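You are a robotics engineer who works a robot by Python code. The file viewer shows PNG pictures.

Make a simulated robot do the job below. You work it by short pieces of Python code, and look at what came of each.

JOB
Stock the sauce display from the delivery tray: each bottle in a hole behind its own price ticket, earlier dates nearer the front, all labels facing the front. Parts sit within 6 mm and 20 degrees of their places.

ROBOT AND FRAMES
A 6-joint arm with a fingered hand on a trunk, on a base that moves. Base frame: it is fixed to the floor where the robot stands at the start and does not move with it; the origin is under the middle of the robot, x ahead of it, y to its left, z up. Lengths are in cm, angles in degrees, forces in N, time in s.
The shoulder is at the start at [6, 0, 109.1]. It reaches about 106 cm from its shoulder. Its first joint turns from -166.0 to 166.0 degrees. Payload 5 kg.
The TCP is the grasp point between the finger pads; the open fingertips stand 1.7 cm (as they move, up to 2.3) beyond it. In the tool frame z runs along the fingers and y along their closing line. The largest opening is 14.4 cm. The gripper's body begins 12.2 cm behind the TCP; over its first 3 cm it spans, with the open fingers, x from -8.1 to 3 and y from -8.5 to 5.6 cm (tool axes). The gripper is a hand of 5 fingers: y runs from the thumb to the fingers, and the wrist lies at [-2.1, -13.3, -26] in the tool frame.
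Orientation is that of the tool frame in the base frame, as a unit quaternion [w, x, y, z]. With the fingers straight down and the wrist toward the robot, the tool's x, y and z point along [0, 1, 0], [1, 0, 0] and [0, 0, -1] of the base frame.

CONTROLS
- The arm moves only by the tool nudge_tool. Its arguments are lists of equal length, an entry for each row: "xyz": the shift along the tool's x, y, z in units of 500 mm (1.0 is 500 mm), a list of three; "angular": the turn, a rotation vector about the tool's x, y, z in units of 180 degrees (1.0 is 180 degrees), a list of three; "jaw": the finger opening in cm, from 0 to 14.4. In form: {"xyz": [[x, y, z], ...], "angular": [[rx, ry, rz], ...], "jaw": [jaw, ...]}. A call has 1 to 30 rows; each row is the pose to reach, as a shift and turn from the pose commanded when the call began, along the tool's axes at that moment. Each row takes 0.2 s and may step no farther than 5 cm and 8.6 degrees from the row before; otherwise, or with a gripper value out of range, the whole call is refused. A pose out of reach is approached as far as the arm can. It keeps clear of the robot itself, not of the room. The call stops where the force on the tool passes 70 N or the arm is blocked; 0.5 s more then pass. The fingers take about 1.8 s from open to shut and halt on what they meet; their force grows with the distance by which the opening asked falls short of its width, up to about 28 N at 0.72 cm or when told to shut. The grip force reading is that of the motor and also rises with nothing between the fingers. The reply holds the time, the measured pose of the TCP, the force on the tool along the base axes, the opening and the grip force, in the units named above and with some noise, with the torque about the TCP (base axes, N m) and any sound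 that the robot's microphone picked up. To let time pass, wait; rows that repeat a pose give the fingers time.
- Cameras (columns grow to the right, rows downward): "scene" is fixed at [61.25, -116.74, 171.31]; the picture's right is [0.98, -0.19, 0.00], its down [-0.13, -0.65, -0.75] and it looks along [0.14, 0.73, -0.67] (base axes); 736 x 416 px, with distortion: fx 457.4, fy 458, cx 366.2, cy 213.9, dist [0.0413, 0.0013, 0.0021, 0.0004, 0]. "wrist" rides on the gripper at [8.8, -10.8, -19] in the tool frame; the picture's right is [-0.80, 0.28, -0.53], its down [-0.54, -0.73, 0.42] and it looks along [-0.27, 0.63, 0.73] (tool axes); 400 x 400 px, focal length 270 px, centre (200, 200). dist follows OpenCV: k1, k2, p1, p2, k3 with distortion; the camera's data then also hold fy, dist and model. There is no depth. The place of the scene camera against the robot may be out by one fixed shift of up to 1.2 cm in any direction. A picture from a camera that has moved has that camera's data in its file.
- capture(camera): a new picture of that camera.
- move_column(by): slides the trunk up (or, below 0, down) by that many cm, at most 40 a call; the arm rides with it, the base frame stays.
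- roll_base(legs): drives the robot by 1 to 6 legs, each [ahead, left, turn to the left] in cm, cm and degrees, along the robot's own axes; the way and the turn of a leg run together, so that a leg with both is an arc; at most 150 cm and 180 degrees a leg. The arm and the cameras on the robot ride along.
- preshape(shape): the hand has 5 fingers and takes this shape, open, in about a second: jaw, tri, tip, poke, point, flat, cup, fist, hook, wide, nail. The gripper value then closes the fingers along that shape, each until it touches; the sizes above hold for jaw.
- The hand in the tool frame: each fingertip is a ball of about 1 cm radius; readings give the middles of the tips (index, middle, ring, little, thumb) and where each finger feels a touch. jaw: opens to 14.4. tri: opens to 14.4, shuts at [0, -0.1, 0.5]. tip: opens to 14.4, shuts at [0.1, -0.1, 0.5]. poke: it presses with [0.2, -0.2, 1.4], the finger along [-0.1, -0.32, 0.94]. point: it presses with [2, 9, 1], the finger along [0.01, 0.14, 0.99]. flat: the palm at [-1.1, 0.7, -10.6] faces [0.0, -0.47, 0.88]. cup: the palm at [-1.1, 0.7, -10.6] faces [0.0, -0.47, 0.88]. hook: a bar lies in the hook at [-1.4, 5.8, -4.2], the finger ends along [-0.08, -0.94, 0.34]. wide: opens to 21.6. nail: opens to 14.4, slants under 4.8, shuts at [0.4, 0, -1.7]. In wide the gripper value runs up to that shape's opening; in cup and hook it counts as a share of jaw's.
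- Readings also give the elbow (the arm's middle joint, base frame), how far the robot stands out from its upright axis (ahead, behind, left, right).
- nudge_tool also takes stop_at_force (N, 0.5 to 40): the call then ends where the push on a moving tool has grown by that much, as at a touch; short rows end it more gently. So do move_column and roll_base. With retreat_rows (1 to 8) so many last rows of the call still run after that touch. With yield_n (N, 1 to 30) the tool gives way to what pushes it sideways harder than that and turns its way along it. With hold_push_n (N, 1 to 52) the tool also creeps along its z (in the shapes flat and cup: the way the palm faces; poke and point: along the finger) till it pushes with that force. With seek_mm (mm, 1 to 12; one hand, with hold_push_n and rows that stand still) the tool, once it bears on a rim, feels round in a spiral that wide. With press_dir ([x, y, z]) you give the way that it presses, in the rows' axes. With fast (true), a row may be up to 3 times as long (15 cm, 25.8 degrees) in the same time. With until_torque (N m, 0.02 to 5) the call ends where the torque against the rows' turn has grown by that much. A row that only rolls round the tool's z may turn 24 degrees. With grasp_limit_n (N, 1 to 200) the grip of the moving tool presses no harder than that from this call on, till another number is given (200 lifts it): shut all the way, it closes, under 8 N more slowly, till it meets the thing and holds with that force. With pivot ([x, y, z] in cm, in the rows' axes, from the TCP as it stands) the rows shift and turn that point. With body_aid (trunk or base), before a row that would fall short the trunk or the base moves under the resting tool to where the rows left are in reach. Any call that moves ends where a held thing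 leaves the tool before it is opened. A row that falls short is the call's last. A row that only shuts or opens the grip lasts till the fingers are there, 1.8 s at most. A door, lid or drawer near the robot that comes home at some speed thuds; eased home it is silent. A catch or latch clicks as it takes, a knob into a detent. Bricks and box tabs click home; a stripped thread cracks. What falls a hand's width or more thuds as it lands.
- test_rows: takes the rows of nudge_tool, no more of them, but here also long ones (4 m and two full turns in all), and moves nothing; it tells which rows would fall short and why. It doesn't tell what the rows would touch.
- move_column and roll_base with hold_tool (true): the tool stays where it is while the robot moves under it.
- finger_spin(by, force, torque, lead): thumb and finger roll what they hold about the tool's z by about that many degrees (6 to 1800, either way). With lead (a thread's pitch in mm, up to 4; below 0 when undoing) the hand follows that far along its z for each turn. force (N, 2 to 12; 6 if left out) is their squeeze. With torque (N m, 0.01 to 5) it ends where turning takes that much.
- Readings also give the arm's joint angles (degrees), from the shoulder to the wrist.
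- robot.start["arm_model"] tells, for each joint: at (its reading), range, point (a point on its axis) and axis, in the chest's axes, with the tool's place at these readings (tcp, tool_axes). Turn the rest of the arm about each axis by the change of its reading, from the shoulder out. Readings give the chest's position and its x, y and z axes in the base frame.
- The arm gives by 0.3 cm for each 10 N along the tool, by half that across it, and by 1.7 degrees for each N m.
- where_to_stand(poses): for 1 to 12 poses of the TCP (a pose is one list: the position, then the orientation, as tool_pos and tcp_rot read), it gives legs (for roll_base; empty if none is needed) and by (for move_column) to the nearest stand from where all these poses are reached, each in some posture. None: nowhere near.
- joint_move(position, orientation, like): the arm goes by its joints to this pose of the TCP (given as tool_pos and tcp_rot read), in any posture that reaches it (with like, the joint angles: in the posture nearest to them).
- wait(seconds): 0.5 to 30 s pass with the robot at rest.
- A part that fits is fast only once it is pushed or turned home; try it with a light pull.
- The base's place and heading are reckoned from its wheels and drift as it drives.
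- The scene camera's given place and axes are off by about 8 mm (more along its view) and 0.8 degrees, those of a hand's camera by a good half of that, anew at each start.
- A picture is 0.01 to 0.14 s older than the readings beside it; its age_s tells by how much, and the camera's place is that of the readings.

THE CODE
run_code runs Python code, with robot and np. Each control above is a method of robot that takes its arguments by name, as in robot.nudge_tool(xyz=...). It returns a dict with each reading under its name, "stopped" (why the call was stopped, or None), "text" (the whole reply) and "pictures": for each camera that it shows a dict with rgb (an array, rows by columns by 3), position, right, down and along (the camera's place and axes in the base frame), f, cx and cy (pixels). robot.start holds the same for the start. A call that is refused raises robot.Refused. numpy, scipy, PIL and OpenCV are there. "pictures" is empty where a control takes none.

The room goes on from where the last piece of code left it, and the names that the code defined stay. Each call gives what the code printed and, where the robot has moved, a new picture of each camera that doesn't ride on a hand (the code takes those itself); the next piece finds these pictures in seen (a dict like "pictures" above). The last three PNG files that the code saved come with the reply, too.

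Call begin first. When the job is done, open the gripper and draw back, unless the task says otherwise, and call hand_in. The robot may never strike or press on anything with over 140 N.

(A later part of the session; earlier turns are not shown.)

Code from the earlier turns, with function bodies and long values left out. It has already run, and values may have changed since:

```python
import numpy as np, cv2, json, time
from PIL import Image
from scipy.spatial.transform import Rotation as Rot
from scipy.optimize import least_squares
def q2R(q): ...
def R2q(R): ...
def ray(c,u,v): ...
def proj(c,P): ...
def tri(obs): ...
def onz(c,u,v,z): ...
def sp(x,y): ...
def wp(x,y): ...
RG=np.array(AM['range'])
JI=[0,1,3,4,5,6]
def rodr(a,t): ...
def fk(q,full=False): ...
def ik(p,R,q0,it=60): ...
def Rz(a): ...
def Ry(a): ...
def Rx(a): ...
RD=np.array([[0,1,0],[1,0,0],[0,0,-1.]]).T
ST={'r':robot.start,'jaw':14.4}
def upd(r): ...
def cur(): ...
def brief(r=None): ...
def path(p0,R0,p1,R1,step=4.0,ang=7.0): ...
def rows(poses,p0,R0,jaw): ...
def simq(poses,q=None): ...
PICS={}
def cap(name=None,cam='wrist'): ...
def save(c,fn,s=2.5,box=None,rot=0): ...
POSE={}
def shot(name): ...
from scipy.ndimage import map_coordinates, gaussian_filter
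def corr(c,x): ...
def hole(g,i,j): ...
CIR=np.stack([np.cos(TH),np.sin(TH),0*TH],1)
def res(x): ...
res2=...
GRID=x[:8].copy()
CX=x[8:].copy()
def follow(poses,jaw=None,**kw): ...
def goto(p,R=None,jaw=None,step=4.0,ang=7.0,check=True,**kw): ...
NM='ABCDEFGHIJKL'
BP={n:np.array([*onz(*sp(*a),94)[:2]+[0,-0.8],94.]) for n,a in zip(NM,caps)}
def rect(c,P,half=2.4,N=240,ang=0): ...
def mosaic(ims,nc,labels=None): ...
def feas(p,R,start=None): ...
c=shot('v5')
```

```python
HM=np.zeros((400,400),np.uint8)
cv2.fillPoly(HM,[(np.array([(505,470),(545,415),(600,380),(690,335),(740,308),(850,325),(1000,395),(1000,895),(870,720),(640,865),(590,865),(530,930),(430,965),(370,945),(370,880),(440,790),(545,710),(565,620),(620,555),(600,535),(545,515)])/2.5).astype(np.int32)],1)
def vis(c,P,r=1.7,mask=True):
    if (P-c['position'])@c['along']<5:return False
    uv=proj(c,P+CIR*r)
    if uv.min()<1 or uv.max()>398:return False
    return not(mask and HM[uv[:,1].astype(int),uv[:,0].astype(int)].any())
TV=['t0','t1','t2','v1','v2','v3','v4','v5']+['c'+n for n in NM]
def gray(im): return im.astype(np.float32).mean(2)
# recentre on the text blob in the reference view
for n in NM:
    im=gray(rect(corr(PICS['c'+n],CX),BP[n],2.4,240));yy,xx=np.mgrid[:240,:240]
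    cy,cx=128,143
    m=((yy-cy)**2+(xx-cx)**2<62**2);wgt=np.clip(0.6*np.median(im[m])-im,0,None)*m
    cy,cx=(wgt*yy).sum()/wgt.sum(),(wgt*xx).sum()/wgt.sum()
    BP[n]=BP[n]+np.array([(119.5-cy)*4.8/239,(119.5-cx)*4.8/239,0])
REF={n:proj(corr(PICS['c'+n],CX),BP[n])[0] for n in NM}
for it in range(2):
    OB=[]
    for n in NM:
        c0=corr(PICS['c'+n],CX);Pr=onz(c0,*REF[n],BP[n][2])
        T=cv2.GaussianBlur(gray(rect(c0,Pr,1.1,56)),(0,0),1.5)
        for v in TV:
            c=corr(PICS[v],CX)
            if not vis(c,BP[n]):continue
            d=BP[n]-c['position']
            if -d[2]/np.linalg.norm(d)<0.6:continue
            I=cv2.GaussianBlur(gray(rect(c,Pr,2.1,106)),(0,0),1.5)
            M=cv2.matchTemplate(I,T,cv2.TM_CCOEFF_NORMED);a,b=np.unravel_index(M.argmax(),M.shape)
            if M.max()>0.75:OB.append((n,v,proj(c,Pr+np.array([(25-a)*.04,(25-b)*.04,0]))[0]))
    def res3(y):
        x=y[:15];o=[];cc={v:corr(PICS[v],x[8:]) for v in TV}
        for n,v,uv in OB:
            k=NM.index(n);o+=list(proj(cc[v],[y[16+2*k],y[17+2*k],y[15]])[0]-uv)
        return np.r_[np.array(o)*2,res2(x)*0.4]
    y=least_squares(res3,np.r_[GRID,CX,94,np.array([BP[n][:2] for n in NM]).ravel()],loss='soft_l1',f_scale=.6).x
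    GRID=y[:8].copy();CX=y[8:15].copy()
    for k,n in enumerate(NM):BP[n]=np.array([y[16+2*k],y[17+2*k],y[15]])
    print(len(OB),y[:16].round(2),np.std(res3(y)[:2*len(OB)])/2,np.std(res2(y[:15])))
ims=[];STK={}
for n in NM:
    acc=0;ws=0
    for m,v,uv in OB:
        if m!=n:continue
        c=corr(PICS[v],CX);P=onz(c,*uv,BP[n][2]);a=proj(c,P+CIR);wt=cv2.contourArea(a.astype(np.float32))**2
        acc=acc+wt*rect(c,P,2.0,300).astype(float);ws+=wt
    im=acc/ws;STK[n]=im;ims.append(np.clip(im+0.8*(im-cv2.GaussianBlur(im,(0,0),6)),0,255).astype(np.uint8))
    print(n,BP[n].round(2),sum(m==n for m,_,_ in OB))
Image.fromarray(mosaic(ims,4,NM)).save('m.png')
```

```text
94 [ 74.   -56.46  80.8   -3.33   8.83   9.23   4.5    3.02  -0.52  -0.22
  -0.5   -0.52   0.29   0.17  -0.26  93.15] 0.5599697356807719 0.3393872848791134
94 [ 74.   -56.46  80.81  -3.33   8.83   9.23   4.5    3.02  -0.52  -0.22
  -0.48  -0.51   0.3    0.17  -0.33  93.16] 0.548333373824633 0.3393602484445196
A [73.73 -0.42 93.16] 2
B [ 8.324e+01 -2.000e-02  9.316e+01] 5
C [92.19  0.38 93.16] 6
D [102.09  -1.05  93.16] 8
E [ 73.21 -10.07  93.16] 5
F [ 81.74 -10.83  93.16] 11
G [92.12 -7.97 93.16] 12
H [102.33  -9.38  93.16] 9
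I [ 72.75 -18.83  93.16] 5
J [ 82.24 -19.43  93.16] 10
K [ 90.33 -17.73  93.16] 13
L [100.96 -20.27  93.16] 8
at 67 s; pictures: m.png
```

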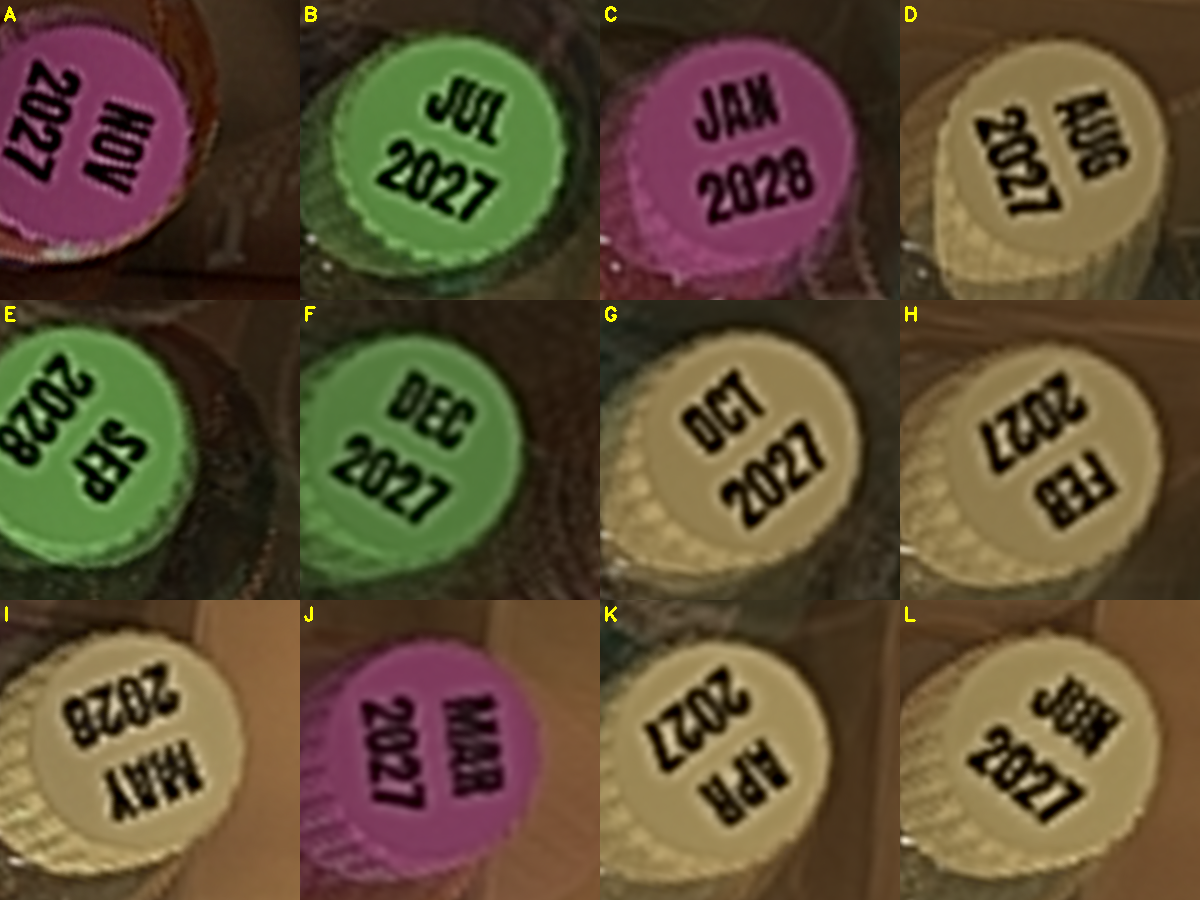

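```python
goto([84,-24,110],Rz(20)@RD);brief()
goto([78,-58,110],Rz(-3)@RD) if feas([78,-58,110],Rz(-3)@RD) else print('no');brief()
def hold(jaw,n=1,**kw):
    ST['jaw']=jaw
    return upd(robot.nudge_tool(xyz=[[0,0,0]]*n,angular=[[0,0,0]]*n,jaw=[float(jaw)]*n,**kw))
ims=[];lab=[];HS={}
for sh in ['jaw','tri','tip']:
    upd(robot.preshape(shape=sh))
    for j in [5.5,3.0]:
        r=hold(j,2);print(sh,j,r['grip_width'],r['fingertips'])
        c=cap('h_%s_%s'%(sh,j),'scene');u,v=proj(c,cur()[0])[0].astype(int)
        ims.append(cv2.resize(c['rgb'][v-130:v+30,u-90:u+70],(480,480),interpolation=cv2.INTER_CUBIC));lab.append(f'{sh} {j}')
        cap('hw_%s_%s'%(sh,j))
Image.fromarray(mosaic(ims,3,lab)).save('m.png')
Image.fromarray(mosaic([PICS['hw_%s_%s'%(sh,j)]['rgb'] for sh in ['jaw','tri','tip'] for j in [5.5,3.0]],3,lab)).save('m2.png')
```

```text
t 68.6 pos [ 83.89 -24.   110.03] yaw 19.6 z [ 0.003  0.    -1.   ] F [0.0, 0.3, -0.9] grip 14.4 0.0 q [-13.0, -2.1, 0.0, 109.5, -3.5, 41.6, -22.1] stop None
t 71.2 pos [ 77.97 -57.93 109.94] yaw -2.9 z [-0.003  0.003 -1.   ] F [-0.3, -0.5, 0.1] grip 14.4 0.1 q [29.2, -7.5, 0.0, 115.0, 11.6, 48.1, -53.0] stop None
jaw 5.5 5.53 [[0.78, 3.63, 0.55], [-1.49, 3.75, 0.6], [-3.85, 3.87, -0.06], [-5.97, 4.14, -1.65], [-0.01, -3.75, 0.48]]
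jaw 3.0 2.99 [[0.85, 2.43, 0.52], [-1.66, 2.44, 0.65], [-3.9, 2.53, -0.02], [-5.97, 2.91, -1.64], [0.01, -2.65, 0.49]]
tri 5.5 5.38 [[1.16, 3.68, 0.4], [-1.22, 3.73, 0.61], [-3.6, -0.97, -7.76], [-5.18, -1.17, -8.91], [0.0, -3.85, 0.43]]
tri 3.0 2.91 [[1.19, 2.5, 0.63], [-1.27, 2.48, 0.63], [-3.53, -0.99, -7.95], [-5.18, -1.17, -8.91], [0.07, -2.6, 0.4]]
tip 5.5 5.53 [[0.02, 3.82, 0.47], [-1.18, -0.55, -6.58], [-3.53, -0.99, -7.95], [-5.26, -1.15, -8.76], [0.03, -3.82, 0.42]]
tip 3.0 2.95 [[-0.02, 2.38, 0.61], [-1.18, -0.55, -6.58], [-3.53, -0.99, -7.95], [-5.26, -1.15, -8.76], [-0.01, -2.59, 0.44]]
at 85 s; pictures: scene, m.png, m2.png
```

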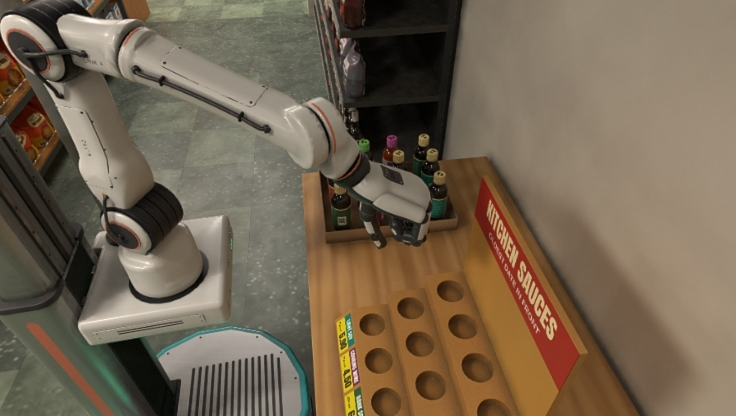

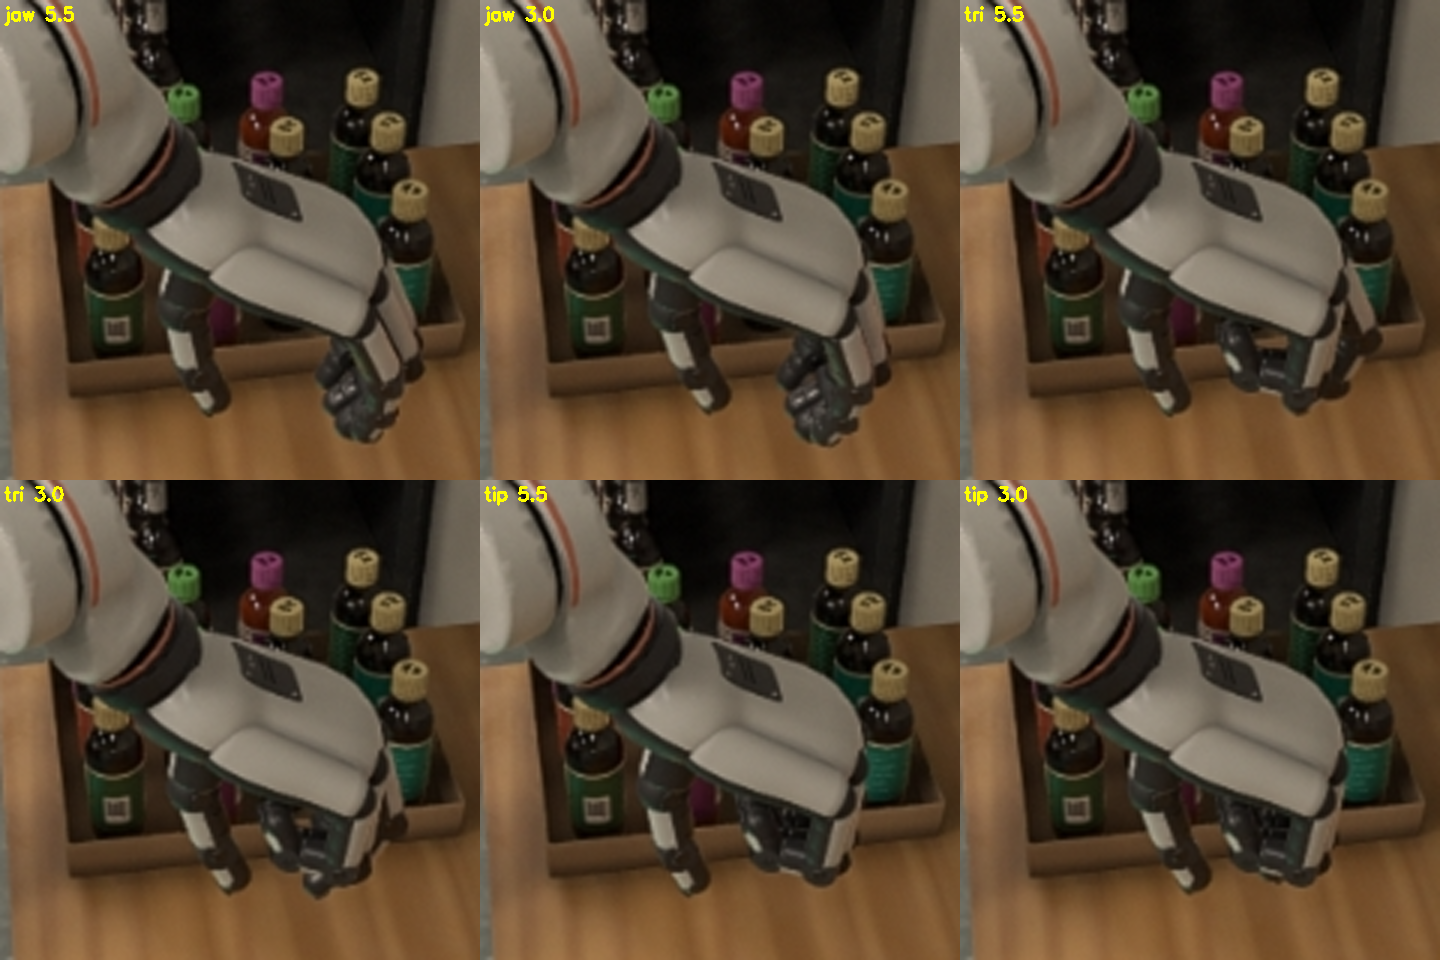

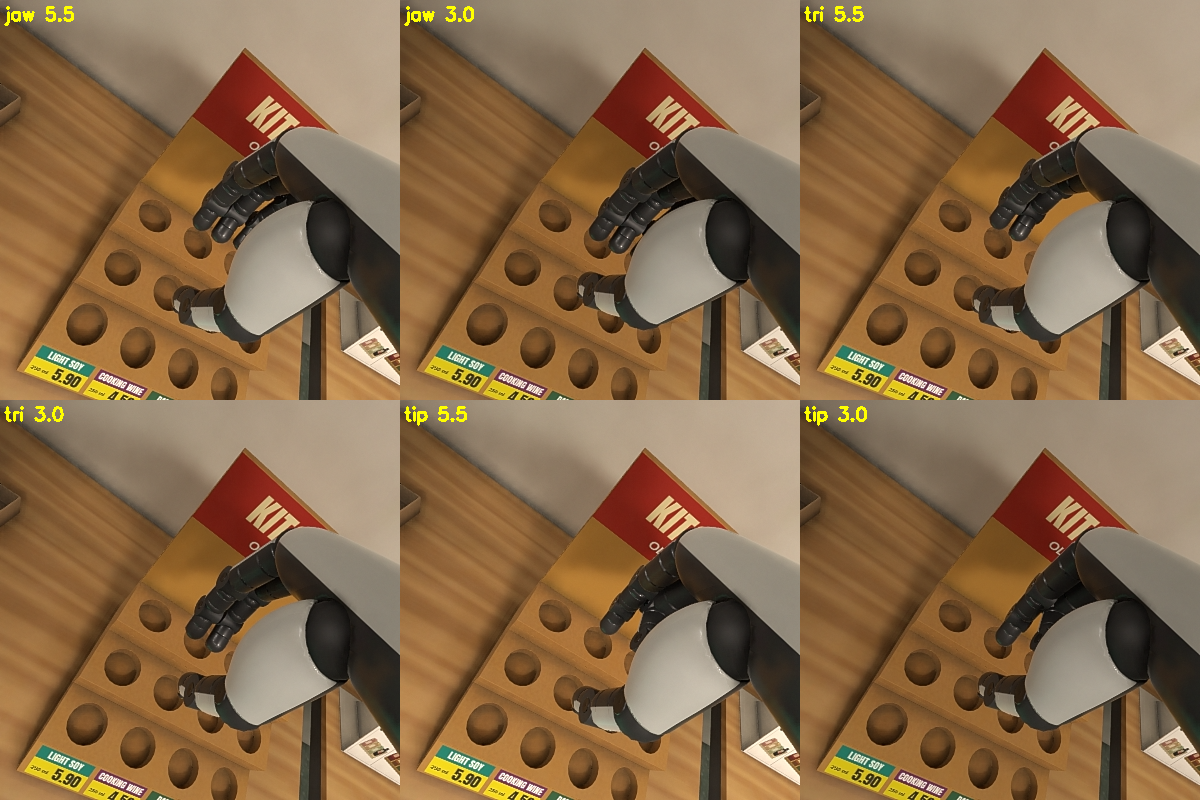

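```python
cen={'A':(82,135),'B':(150,148),'C':(143,148),'D':(155,150),'E':(82,140),'F':(110,146),'G':(148,143),'H':(150,158),'I':(133,143),'J':(128,150),'K':(118,152),'L':(147,147)}
ang0=dict(zip(NM,[73,160,194,112,49,150,221,33,21,93,40,142]))
BC={n:BP[n]+np.array([(149.5-cen[n][1])/75,(149.5-cen[n][0])/75,0]) for n in NM}
def stack(n,P,ang,half=2.0,N=200):
    acc=0;ws=0
    for m,v,uv in OB:
        if m!=n:continue
        c=corr(PICS[v],CX);Q=onz(c,*uv,BP[n][2])+P-BP[n];wt=cv2.contourArea(proj(c,Q+CIR).astype(np.float32))**2
        acc=acc+wt*rect(c,Q,half,N,ang).astype(float);ws+=wt
    return acc/ws
def ink(im,half=2.0,r=1.3):
    N=len(im);g=im.mean(2);yy,xx=np.mgrid[:N,:N];m=np.hypot(yy-(N-1)/2,xx-(N-1)/2)<r/half*N/2
    return np.clip(0.8-g/np.percentile(g[m],75),0,None)*m
BA={}
for n in NM:
    sc=[(ink(stack(n,BC[n],a-180,N=100)).sum(1)**2).sum() for a in range(ang0[n]-14,ang0[n]+15,2)]
    k=np.argmax(gaussian_filter(np.array(sc),1));BA[n]=ang0[n]-14+2*k
print(BA)
ims=[]
for n in NM:
    im=stack(n,BC[n],BA[n]-180,N=240).astype(np.uint8);cv2.circle(im,(120,120),90,(0,255,255),1);cv2.line(im,(0,120),(239,120),(255,0,0),1);ims.append(im)
Image.fromarray(mosaic(ims,4,NM)).save('m.png')
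def overlay(c,items,s=3):
    im=cv2.resize(c['rgb'],None,fx=s,fy=s,interpolation=cv2.INTER_CUBIC)
    for X,col in items:
        uv=(proj(c,X)+.5)*s-.5
        if np.abs(uv).max()<1e4:cv2.polylines(im,[np.round(uv*16).astype(np.int32)],True,col,1,cv2.LINE_AA,4)
    return im
PROF=[(0,1.5),(-2.2,1.5),(-6.5,2.7),(-16.2,2.7)]
def bot(P,ax=np.eye(3),col=(0,255,255)): return [(P+(CIR*r+[0,0,z])@ax.T,col) for z,r in PROF]
Image.fromarray(overlay(corr(PICS['v5'],CX),sum([bot(BC[n]) for n in 'FGJKLB'],[]),4)[550:1500,:1000]).save('o.png')
for nm,ob in [('top left',[('d0',33,122),('d6',562,-3),('hw_tri_5.5',245*2.5,53*2.5)]),('top right',[('d0',538,85),('d5',855,305)]),('bot left',[('d0',28,452),('d5',197,219),('d6',377,288)]),('bot right',[('d1',207,264),('d2',383,317),('d3',173,221),('d4',500,288)])]:
    P,e=tri([(corr(PICS[v],CX),a/2.5-.5,b/2.5-.5) for v,a,b in ob]);print(nm,P.round(2),np.round(e,2),(Rz(-GRID[3])@(P-hole(GRID,2,0))).round(2))
```

```text
{'A': np.int64(73), 'B': np.int64(158), 'C': np.int64(196), 'D': np.int64(112), 'E': np.int64(51), 'F': np.int64(150), 'G': np.int64(221), 'H': np.int64(35), 'I': np.int64(21), 'J': np.int64(97), 'K': np.int64(40), 'L': np.int64(144)}
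top left [ 96.72 -52.79 117.58] [0.02 0.08 0.06] [ 4.8   4.99 27.77]
top right [ 94.27 -90.48 117.7 ] [0.03 0.03] [  4.54 -32.78  27.89]
bot left [ 96.31 -52.89  89.98] [0.03 0.2  0.21] [4.39 4.86 0.17]
bot right [ 93.82 -90.24  90.29] [0.18 0.13 0.19 0.06] [  4.08 -32.57   0.48]
at 85 s; pictures: m.png, o.png
```

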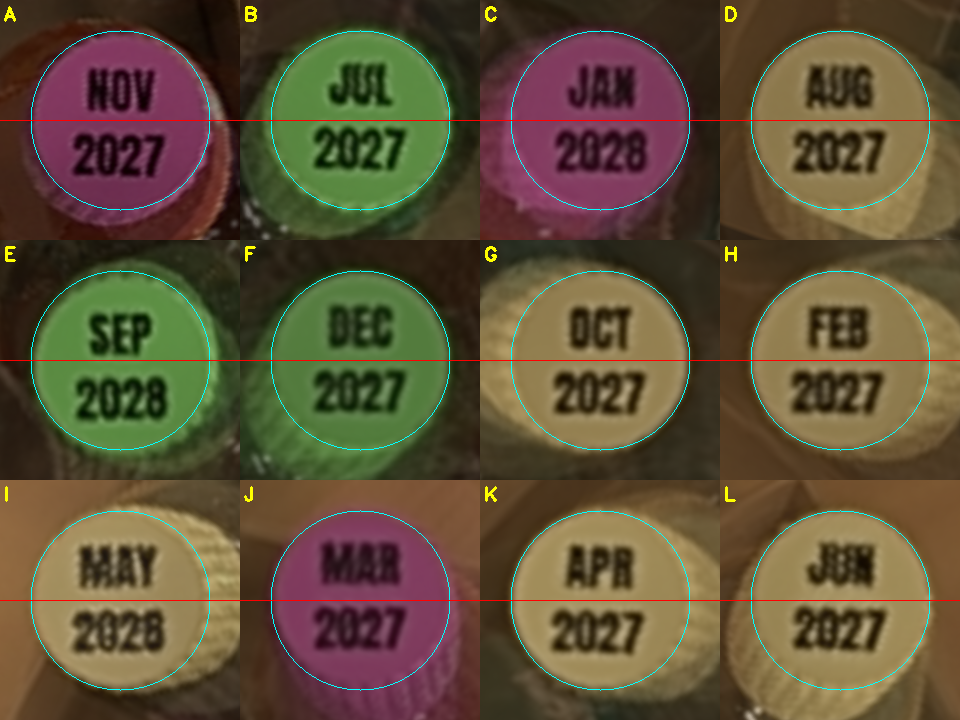

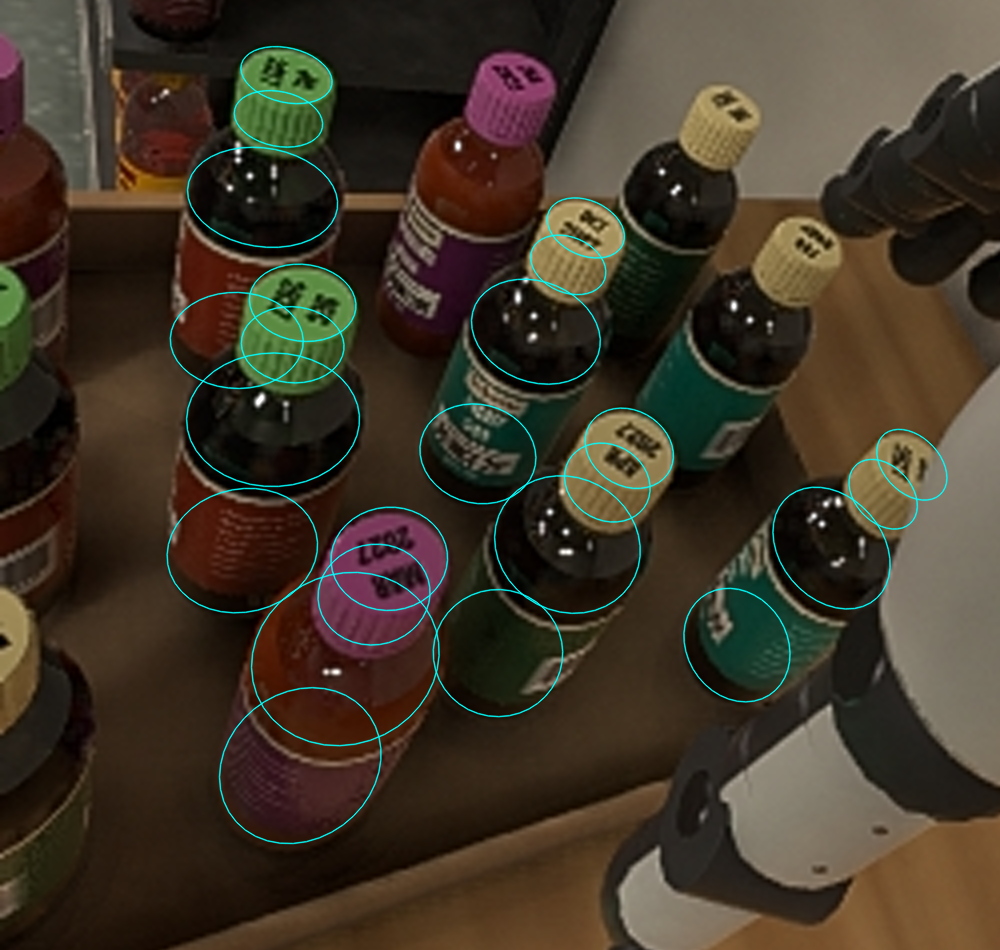

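```python
TPL={n:stack(n,BC[n],BA[n]-180,half=2.0,N=101) for n in NM}
def findcap(c,n,P,ang,da=14,srch=1.2,ax=None):
    T=cv2.GaussianBlur(gray(TPL[n])[23:78,23:78],(0,0),1.0);best=(-1,)
    k=int(round(srch/.04));N=55+2*k
    for a in np.arange(ang-da,ang+da+.1,2):
        I=cv2.GaussianBlur(gray(rect(c,P,(N-1)*.02,N,a-180)),(0,0),1.0)
        M=cv2.matchTemplate(I,T,cv2.TM_CCOEFF_NORMED);i,j=np.unravel_index(M.argmax(),M.shape)
        if M.max()>best[0]:best=(float(M.max()),P+Rz(a-180)@np.array([(k-i)*.04,(k-j)*.04,0]),float(a))
    return best
HP=np.array([[1.2,3.7,.5,1],[-1.2,3.7,.6,1],[1.6,5.3,-1.5,1.1],[-1.3,5.3,-1.7,1.1],[2,6.8,-4.3,1.3],[-1.3,6.8,-4.8,1.3],[1.8,5.5,-7.5,1.4],[1.6,4.2,-10.5,1.8],[-2,4.2,-10.5,1.8],[-6.4,3.5,-10.5,1.8],[-4,4.3,-5.3,1.3],[-6.5,3.5,-6,1.3],[-4,1,-5,1.2],[0,-3.8,.4,1],[.5,-5.3,-2.5,1.3],[.7,-6,-8,2],[0,-5,-13,3.4],[-2.5,-2,-15,5.5],[-2.1,-9,-21,5],[-2.1,-13.3,-26,6],[8.8,-10.8,-19,3.5],[9.5,-12.5,-21,3.5],[5,-12,-23,3]])
WH={n:BC[n].copy() for n in NM}   # where each cap top is now
RG_=Rz(GRID[3]);H20=hole(GRID,2,0)
def dbox(X,lo,hi): return np.linalg.norm(np.maximum(np.maximum(lo-X,X-hi),0),axis=1)
def dbot(X,P):
    r=np.linalg.norm(X[:,:2]-P[:2],axis=1);z=X[:,2]-P[2]
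    return np.minimum(np.hypot(np.maximum(r-1.6,0),np.maximum(z,0)),np.hypot(np.maximum(r-2.75,0),np.maximum(z+4.0,0)))
def clear(p,R,q,ch,held=None,skip=None,bottle=True):
    _,_,pts,_=fk(q,True);pts=pts+ch
    arm=np.array([[*(pts[a]+(pts[b]-pts[a])*t),6] for a,b in[(2,3),(3,4),(4,5)] for t in np.linspace(0,1,5)])
    S=np.vstack([np.c_[HP[:,:3]@R.T+p,HP[:,3]],arm]);X,r=S[:,:3],S[:,3]
    out={'header':(dbox((X-H20)@RG_,np.array([4.3,-33,-14]),np.array([6.5,5.2,28]))-r).min(),'wall':(127-X[:,0]-r).min()}
    for n,P in WH.items():
        if n not in(held,skip):
            out[n]=(dbot(X,P)-r).min()
            if held and bottle:
                dr=np.linalg.norm(P[:2]-p[:2]);dz=p[2]-15.6-P[2]
                out['b'+n]=min(np.hypot(max(dr-4.35,0),max(dz,0)),np.hypot(max(dr-5.5,0),max(dz+4,0)))
    k=min(out,key=out.get);return out[k],k
def TR(yaw,tilt=0): return Rz(yaw)@RD@Ry(tilt)
def wpath(wps,tilt=0):
    ps=[]
    for (pa,ya),(pb,yb) in zip(wps[:-1],wps[1:]):
        pa,pb=np.array(pa,float),np.array(pb,float)
        n=int(max(1,np.ceil(np.linalg.norm(pb-pa)/3),np.ceil(abs(yb-ya)/6)))
        ps+=[(pa+(pb-pa)*k/n,TR(ya+(yb-ya)*k/n,tilt)) for k in range(1,n+1)]
    return ps
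def evalp(ps,q=None,held=None,skip=None,dz=0):
    q=np.array(ST['r']['joint angles'] if q is None else q,float);ch=np.array(ST['r']['chest position'])+[0,0,dz]
    mx=0;m6=999;cl=(99,'');ml=999
    for p,R in ps:
        q2,ok=ik(p-ch,R,q,30)
        if not ok:return None
        mx=max(mx,np.abs(q2-q).max());q=q2;m6=min(m6,abs(q[5]));ml=min(ml,(q-RG[:,0])[JI].min(),(RG[:,1]-q)[JI].min())
        cl=min(cl,clear(p,R,q,ch,held,skip))
    return dict(q=q.round(0),step=round(mx),q6=round(m6),lim=round(ml),cl=(round(float(cl[0]),1),cl[1]))
def yawof(R): return float(np.degrees(np.arctan2(R[1,1],R[0,1])))
upd(robot.preshape(shape='tri'));hold(5.4,2)
n='J';y1=-65
ps=wpath([(ST['cmd'][0],-3),([80,-30,106],-50),([*BC[n][:2],104],y1),([*BC[n][:2],97.5],y1)])
print(evalp(ps,skip=n));print(evalp(ps+wpath([([*BC[n][:2],97.5],y1),([*BC[n][:2],92.4],y1)]),skip=n))
follow(ps);brief()
c=corr(shot('hovJ'),CX);print(findcap(c,n,BC[n],BA[n]),BC[n])
def tips(c):
    p,R=cur();out=[]
    for t in ST['r']['fingertips']:
        P=p+R@np.array(t);d=P-c['position'];d/=np.linalg.norm(d);a=np.cross(d,[0,0,1.]);a/=np.linalg.norm(a);b=np.cross(d,a)
        out.append((P+np.outer(CIR[:,0],a)+np.outer(CIR[:,1],b),(255,0,0)))
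    return out
Image.fromarray(overlay(c,bot(BC[n])+tips(c),3)).save('o.png')
```

```text
{'q': array([-36.,  23.,   0.,  97., -64.,  87.,  91.]), 'step': 18, 'q6': 40, 'lim': 25, 'cl': (4.6, 'F')}
{'q': array([-36.,  26.,   0.,  99., -63.,  81.,  97.]), 'step': 18, 'q6': 40, 'lim': 25, 'cl': (1.7, 'F')}
t 92.6 pos [ 82.19 -19.14  97.36] yaw -64.9 z [-0.002 -0.    -1.   ] F [0.1, -0.6, -0.5] grip 5.32 0.1 q [-36.0, 22.4, 0.0, 97.1, -63.4, 86.3, 91.4] stop None
(0.569485068321228, array([ 82.23650416, -19.18199809,  93.16132444]), 97.0) [ 82.23162938 -19.14229624  93.16132444]
at 93 s; pictures: scene, o.png
```

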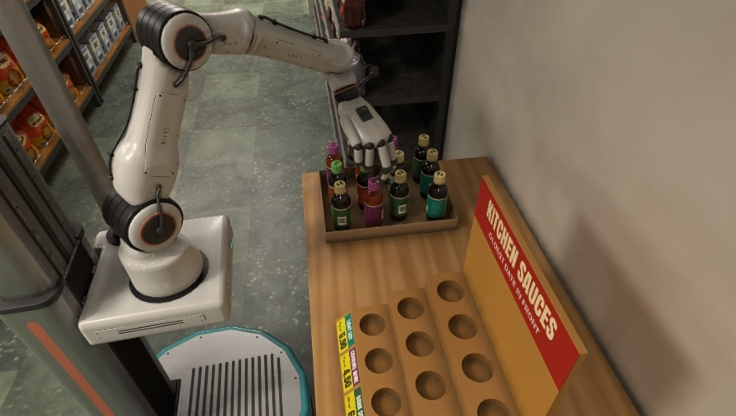

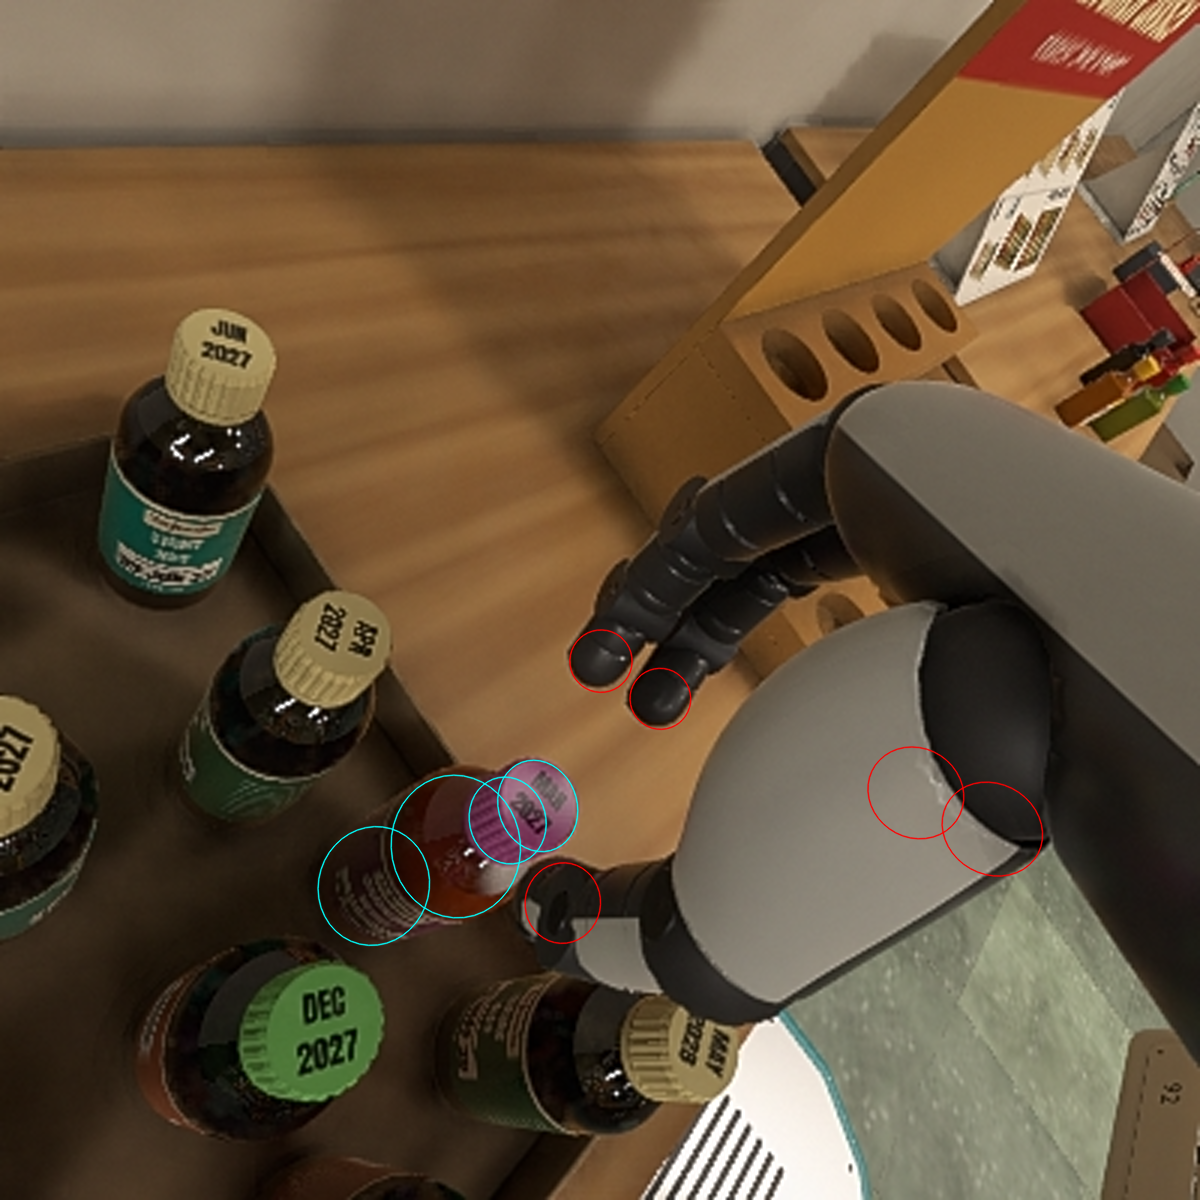

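```python
def settle(p,R,tol=0.08,it=3):
    # bring the measured pose onto p,R
    for k in range(it):
        pm,Rm=cur();e=p-pm;er=Rot.from_matrix(R@Rm.T).as_rotvec()
        if np.linalg.norm(e)<tol and np.degrees(np.linalg.norm(er))<0.25:break
        Rc=ST['cmd'][1]
        upd(robot.nudge_tool(xyz=[(Rc.T@e/50).tolist()],angular=[(Rc.T@er/np.pi).tolist()],jaw=[float(ST['jaw'])]))
        ST['cmd']=(p.copy(),R.copy())
    pm,Rm=cur();return (p-pm).round(2),np.degrees(Rot.from_matrix(R@Rm.T).as_rotvec()).round(2)
R=TR(y1);G=BC[n]-R@np.array([0,0.1,0]);G[2]=92.4
goto(G+[0,0,2.8],R);print(settle(G+[0,0,2.8],R))
r=goto(G,R,step=1.0,stop_at_force=5);brief();print(settle(G,R))
c1=corr(shot('preJ'),CX);o1=overlay(c1,bot(BC[n])+tips(c1),4)[750:1350,450:1050]
r=hold(0,3,grasp_limit_n=20);print(r['text'])
c2=corr(shot('grJ'),CX);o2=overlay(c2,bot(BC[n])+tips(c2),4)[750:1350,450:1050]
Image.fromarray(np.hstack([o1,o2])).save('o.png')
```

```text
(array([ 0.07, -0.17, -0.01]), array([ 0.  ,  0.  , -0.07]))
t 97.0 pos [ 82.13 -18.93  92.34] yaw -64.9 z [-0.002 -0.    -1.   ] F [0.3, -1.2, 0.0] grip 5.32 0.0 q [-36.2, 26.2, 0.0, 99.2, -62.5, 80.7, 97.6] stop None
(array([-0.  ,  0.04,  0.  ]), array([-0.11, -0.02, -0.18]))
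t: 101.0
tool_pos: [82.17, -19.06, 92.4]
tcp_rot: [0.0, 0.976, 0.218, 0.001]
wrist_force: [0.2, 0.4, 0.3]
mean force: [0.06, 0.13, 0.1]
ft_torque: [-0.04, -0.04, 0.01]
grip_width: 2.14
gripper_force: 20.1
shape: tri
fingertips: [[1.24, 2.17, 0.64], [-1.31, 1.98, 0.51], [-3.5, -0.94, -8.88], [-5.19, -0.86, -9.66], [0.08, -2.35, 0.41]]
touch: [[0.84, 1.53, 0.6], [-0.96, 1.27, 0.62], -, -, [0.01, -1.48, 0.44]]
joint angles: [-36.1, 25.7, 0.0, 99.9, -62.6, 80.1, 97.8]
elbow: [45.42, -29.18, 139.2]
joints allow a turn about the tool's z of: [130.0, -70.0]
trunk travel left (down, up): [-50.0, 9.0]
robot x, y, heading: [23.98, -40.15, -0.3]
stands out: [63.2, 31.9, 39.0, 31.9]
chest position: [24.28, -39.9, 109.01]
chest axes: [[1.0, -0.0046, -0.001], [0.0046, 1.0, -0.0013], [0.001, 0.0013, 1.0]]
at 101 s; pictures: scene, o.png
```

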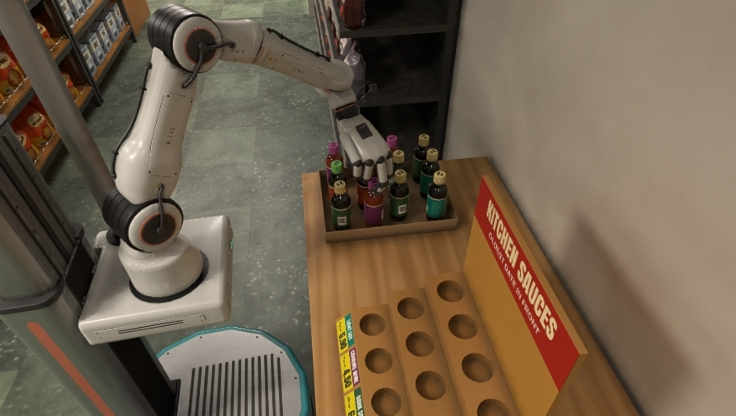

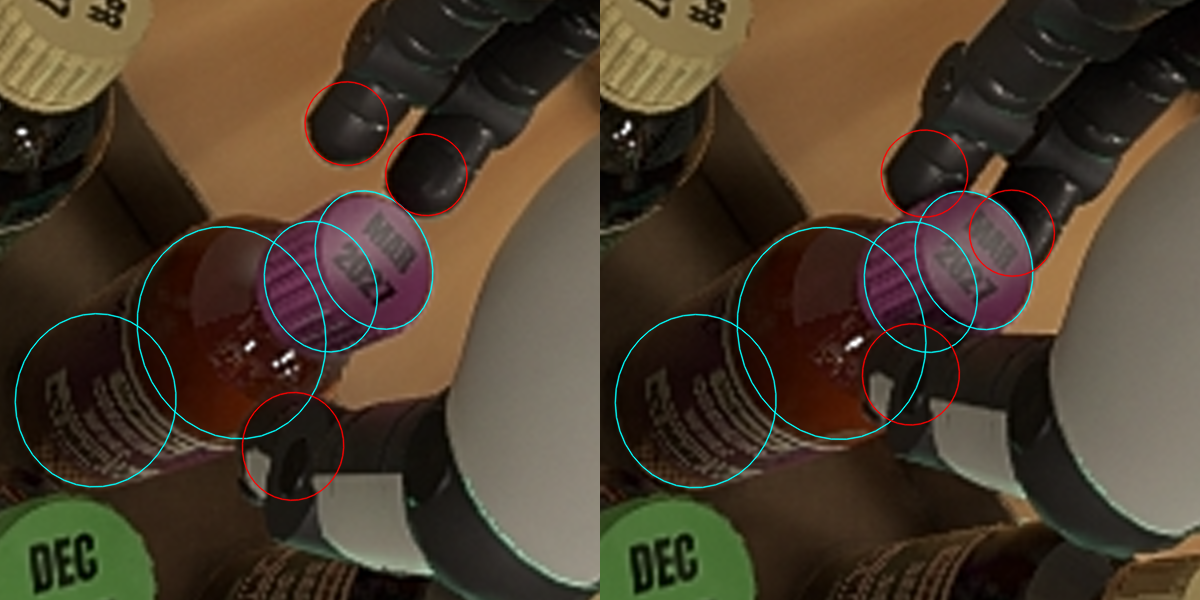

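```python
def handmodel(off=np.zeros(3)):
    p,R=cur();return bot(p+R@(HOFF+off),R@HROT)
p,R=cur();HOFF=R.T@(BC[n]-p);HROT=R.T.copy()
goto(G+[0,0,2.5],TR(y1),step=0.8);r=hold(0,3);print(r['text'])
c2=corr(shot('liftJ'),CX);o1=overlay(c2,handmodel()+tips(c2),4)[750:1350,400:1000]
if r['grip_width']>1.8 and r['mean force'][2]<-1.5:
    goto(G+[0,0,21],TR(y1),step=2.5);r=hold(0,3);brief();print(r['mean force'],r['fingertips'])
c2=corr(shot('liftJ2'),CX);o2=overlay(c2,handmodel()+tips(c2),4)[750:1350,400:1000]
Image.fromarray(np.hstack([o1,o2])).save('o.png')
```

```text
t: 103.3
tool_pos: [82.05, -19.11, 94.88]
tcp_rot: [0.0, 0.976, 0.218, 0.0]
wrist_force: [-0.4, 0.9, -2.8]
mean force: [-0.32, -0.07, -2.98]
ft_torque: [0.0, 0.01, -0.01]
grip_width: 2.1
gripper_force: 19.6
shape: tri
fingertips: [[1.24, 2.17, 0.64], [-1.31, 1.98, 0.51], [-3.53, -0.7, -9.28], [-5.18, -0.85, -9.96], [0.08, -2.35, 0.41]]
touch: [[0.86, 1.6, 0.58], [-0.92, 1.32, 0.63], -, -, [-0.01, -1.5, 0.47]]
joint angles: [-36.1, 23.8, 0.0, 98.8, -62.8, 83.1, 94.6]
elbow: [44.48, -29.49, 139.98]
joints allow a turn about the tool's z of: [130.0, -70.0]
trunk travel left (down, up): [-50.0, 9.0]
robot x, y, heading: [23.98, -40.15, -0.3]
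stands out: [63.2, 31.9, 39.0, 31.9]
chest position: [24.29, -39.9, 109.0]
chest axes: [[1.0, -0.0046, -0.0011], [0.0046, 1.0, -0.0013], [0.0011, 0.0013, 1.0]]
t 106.5 pos [ 82.   -19.17 113.45] yaw -64.8 z [-0.     0.002 -1.   ] F [-1.0, 0.3, -2.8] grip 2.08 19.6 q [-36.0, 15.7, 0.0, 83.2, -70.8, 108.1, 69.2] stop None
[0.05, -0.28, -2.67] [[1.24, 2.17, 0.64], [-1.31, 1.98, 0.51], [-3.62, -0.67, -9.32], [-5.26, -0.84, -9.95], [0.01, -2.29, 0.4]]
at 107 s; pictures: scene, o.png
```

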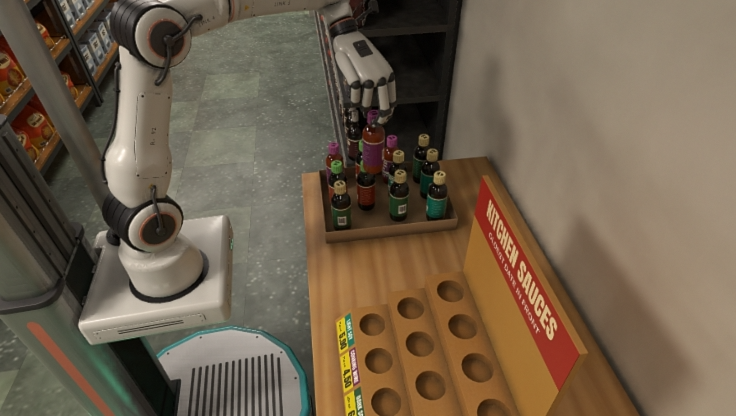

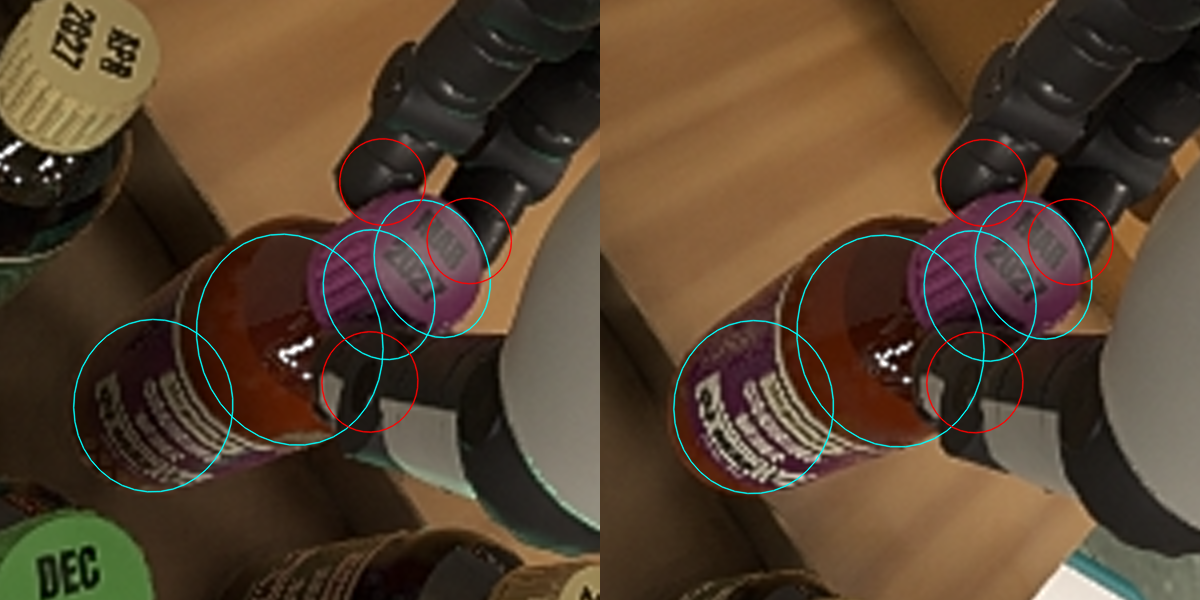

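```python
for k in ['d0','d3','d6','t1','v2','hovJ','preJ','grJ','liftJ','liftJ2']:
    p,R=POSE[k];c=PICS[k];print(k,(R.T@(c['position']-p)).round(2),(R.T@c['along']).round(4),(R.T@c['right']).round(4),c['f'],c['cx'])
print(ST['r']['text'])
```

```text
d0 [  8.91 -10.8  -18.92] [-0.2673  0.6269  0.7319] [-0.7962  0.2841 -0.5342] 269.8 200.0
d3 [  8.75 -10.68 -18.84] [-0.2665  0.6262  0.7327] [-0.7978  0.2832 -0.5323] 269.8 200.0
d6 [  8.67 -10.81 -18.82] [-0.2685  0.6264  0.7318] [-0.796   0.2834 -0.5348] 269.8 200.0
t1 [  8.67 -10.7  -19.01] [-0.268   0.6259  0.7324] [-0.7961  0.2843 -0.5342] 269.8 200.0
v2 [  8.78 -10.84 -18.93] [-0.2656  0.6281  0.7313] [-0.795   0.2865 -0.5347] 269.8 200.0
hovJ [  8.72 -10.73 -19.07] [-0.2663  0.6269  0.7321] [-0.7989  0.2815 -0.5316] 269.8 200.0
preJ [  8.45 -10.77 -18.95] [-0.2646  0.6272  0.7325] [-0.7971  0.2851 -0.5323] 269.8 200.0
grJ [  8.48 -10.78 -18.93] [-0.2656  0.6276  0.7318] [-0.7963  0.285  -0.5336] 269.8 200.0
liftJ [  8.78 -10.79 -19.09] [-0.2646  0.6274  0.7323] [-0.7965  0.286  -0.5328] 269.8 200.0
liftJ2 [  8.76 -10.74 -19.02] [-0.2641  0.6276  0.7325] [-0.7968  0.2858 -0.5324] 269.8 200.0
t: 107.0
tool_pos: [81.99, -19.17, 113.45]
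tcp_rot: [-0.001, 0.976, 0.218, 0.0]
wrist_force: [0.5, -0.5, -3.0]
mean force: [0.03, 0.15, -2.37]
ft_torque: [-0.02, 0.04, 0.01]
grip_width: 2.08
gripper_force: 20.3
shape: tri
fingertips: [[1.24, 2.17, 0.64], [-1.31, 1.98, 0.51], [-3.62, -0.67, -9.32], [-5.26, -0.84, -9.95], [0.01, -2.29, 0.4]]
touch: [[0.83, 1.55, 0.58], [-0.88, 1.49, 0.62], -, -, [-0.01, -1.49, 0.43]]
joint angles: [-36.0, 15.7, 0.0, 83.2, -70.8, 108.1, 69.2]
elbow: [40.68, -32.2, 142.27]
trunk travel left (down, up): [-50.0, 9.0]
robot x, y, heading: [23.98, -40.15, -0.3]
stands out: [63.2, 31.9, 38.2, 31.9]
chest position: [24.28, -39.91, 109.0]
chest axes: [[1.0, -0.0046, -0.001], [0.0046, 1.0, -0.0012], [0.001, 0.0012, 1.0]]
at 107 s; pictures: none, as the robot has not moved
```

```python
def camM(c):
    M=np.array([c['right'],c['down'],c['along']]).T;u,_,v=np.linalg.svd(M);return u@v
CO=np.mean([POSE[k][1].T@(PICS[k]['position']-POSE[k][0]) for k in POSE],0)
CR=Rot.from_matrix([POSE[k][1].T@camM(PICS[k]) for k in POSE]).mean().as_matrix()
print(CO,np.std([POSE[k][1].T@(PICS[k]['position']-POSE[k][0]) for k in POSE],0))
def tpose(c):
    R=camM(c)@CR.T;return np.array(c['position'])-R@CO,R
def tips(c,pose):
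    p,R=pose;out=[]
    for t in np.array(ST['r']['fingertips'])[[0,1,4]]:
        P=p+R@t;d=P-c['position'];d/=np.linalg.norm(d);a=np.cross(d,[0,0,1.]);a/=np.linalg.norm(a);b=np.cross(d,a)
        out.append((P+np.outer(CIR[:,0],a)+np.outer(CIR[:,1],b),(255,0,0)))
    return out
p,R=tpose(PICS['grJ']);print(p,G);HOFF=R.T@(BC[n]-p);HROT=R.T.copy();print(HOFF)
PROF=[(0,1.55),(-2.5,1.58),(-7.6,2.73),(-16.2,2.73)]
FRONT=180+GRID[3]
y2=y1+FRONT-BA[n];Hh=hole(GRID,0,1);R2=TR(y2)
T=Hh+[0,0,16.2+1.2]-R2@HOFF
ps=wpath([(ST['cmd'][0],y1),([76,-52,113],y1+30),([*T[:2],110],y2),(T,y2)])
print(y2,T,evalp(ps,held=n))
ST['gain']=0.15
follow(ps);brief()
c0=shot('aboveJ');c=corr(c0,CX);p,R=tpose(c0);print('err',(T-p).round(2),np.degrees(Rot.from_matrix(R2@R.T).as_rotvec()).round(2))
o=overlay(c,bot(p+R@HOFF,R@HROT)+tips(c,(p,R))+[(Hh+CIR*3.02,(0,255,0))],5)[950:1750,350:1250]
Image.fromarray(o).save('o.png')
s=cap('s','scene');save(s,'s.png',5,(300,230,500,416))
```

```text
[  8.64887579 -10.74899845 -18.91512724] [0.11379064 0.09699356 0.10072136]
[ 82.03915811 -19.13320565  92.41662246] [ 82.18936756 -19.05166547  92.4       ]
[ 0.1720997   0.09131213 -0.74414558]
14.670062618051759 [ 73.42266224 -65.86597195  97.46476486] {'q': array([  45.,    7.,    0.,  118.,   33.,   53., -105.]), 'step': 15, 'q6': 46, 'lim': 27, 'cl': (6.8, 'bI')}
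t 113.3 pos [ 73.48 -65.89  97.41] yaw 14.9 z [-0.001  0.006 -1.   ] F [0.4, 0.8, -2.4] grip 2.1 19.5 q [45.0, 7.2, 0.0, 117.9, 33.4, 52.9, -105.4] stop None
err [-0.05  0.09  0.24] [-0.23  0.04 -0.05]
at 114 s; pictures: scene, o.png, s.png
```

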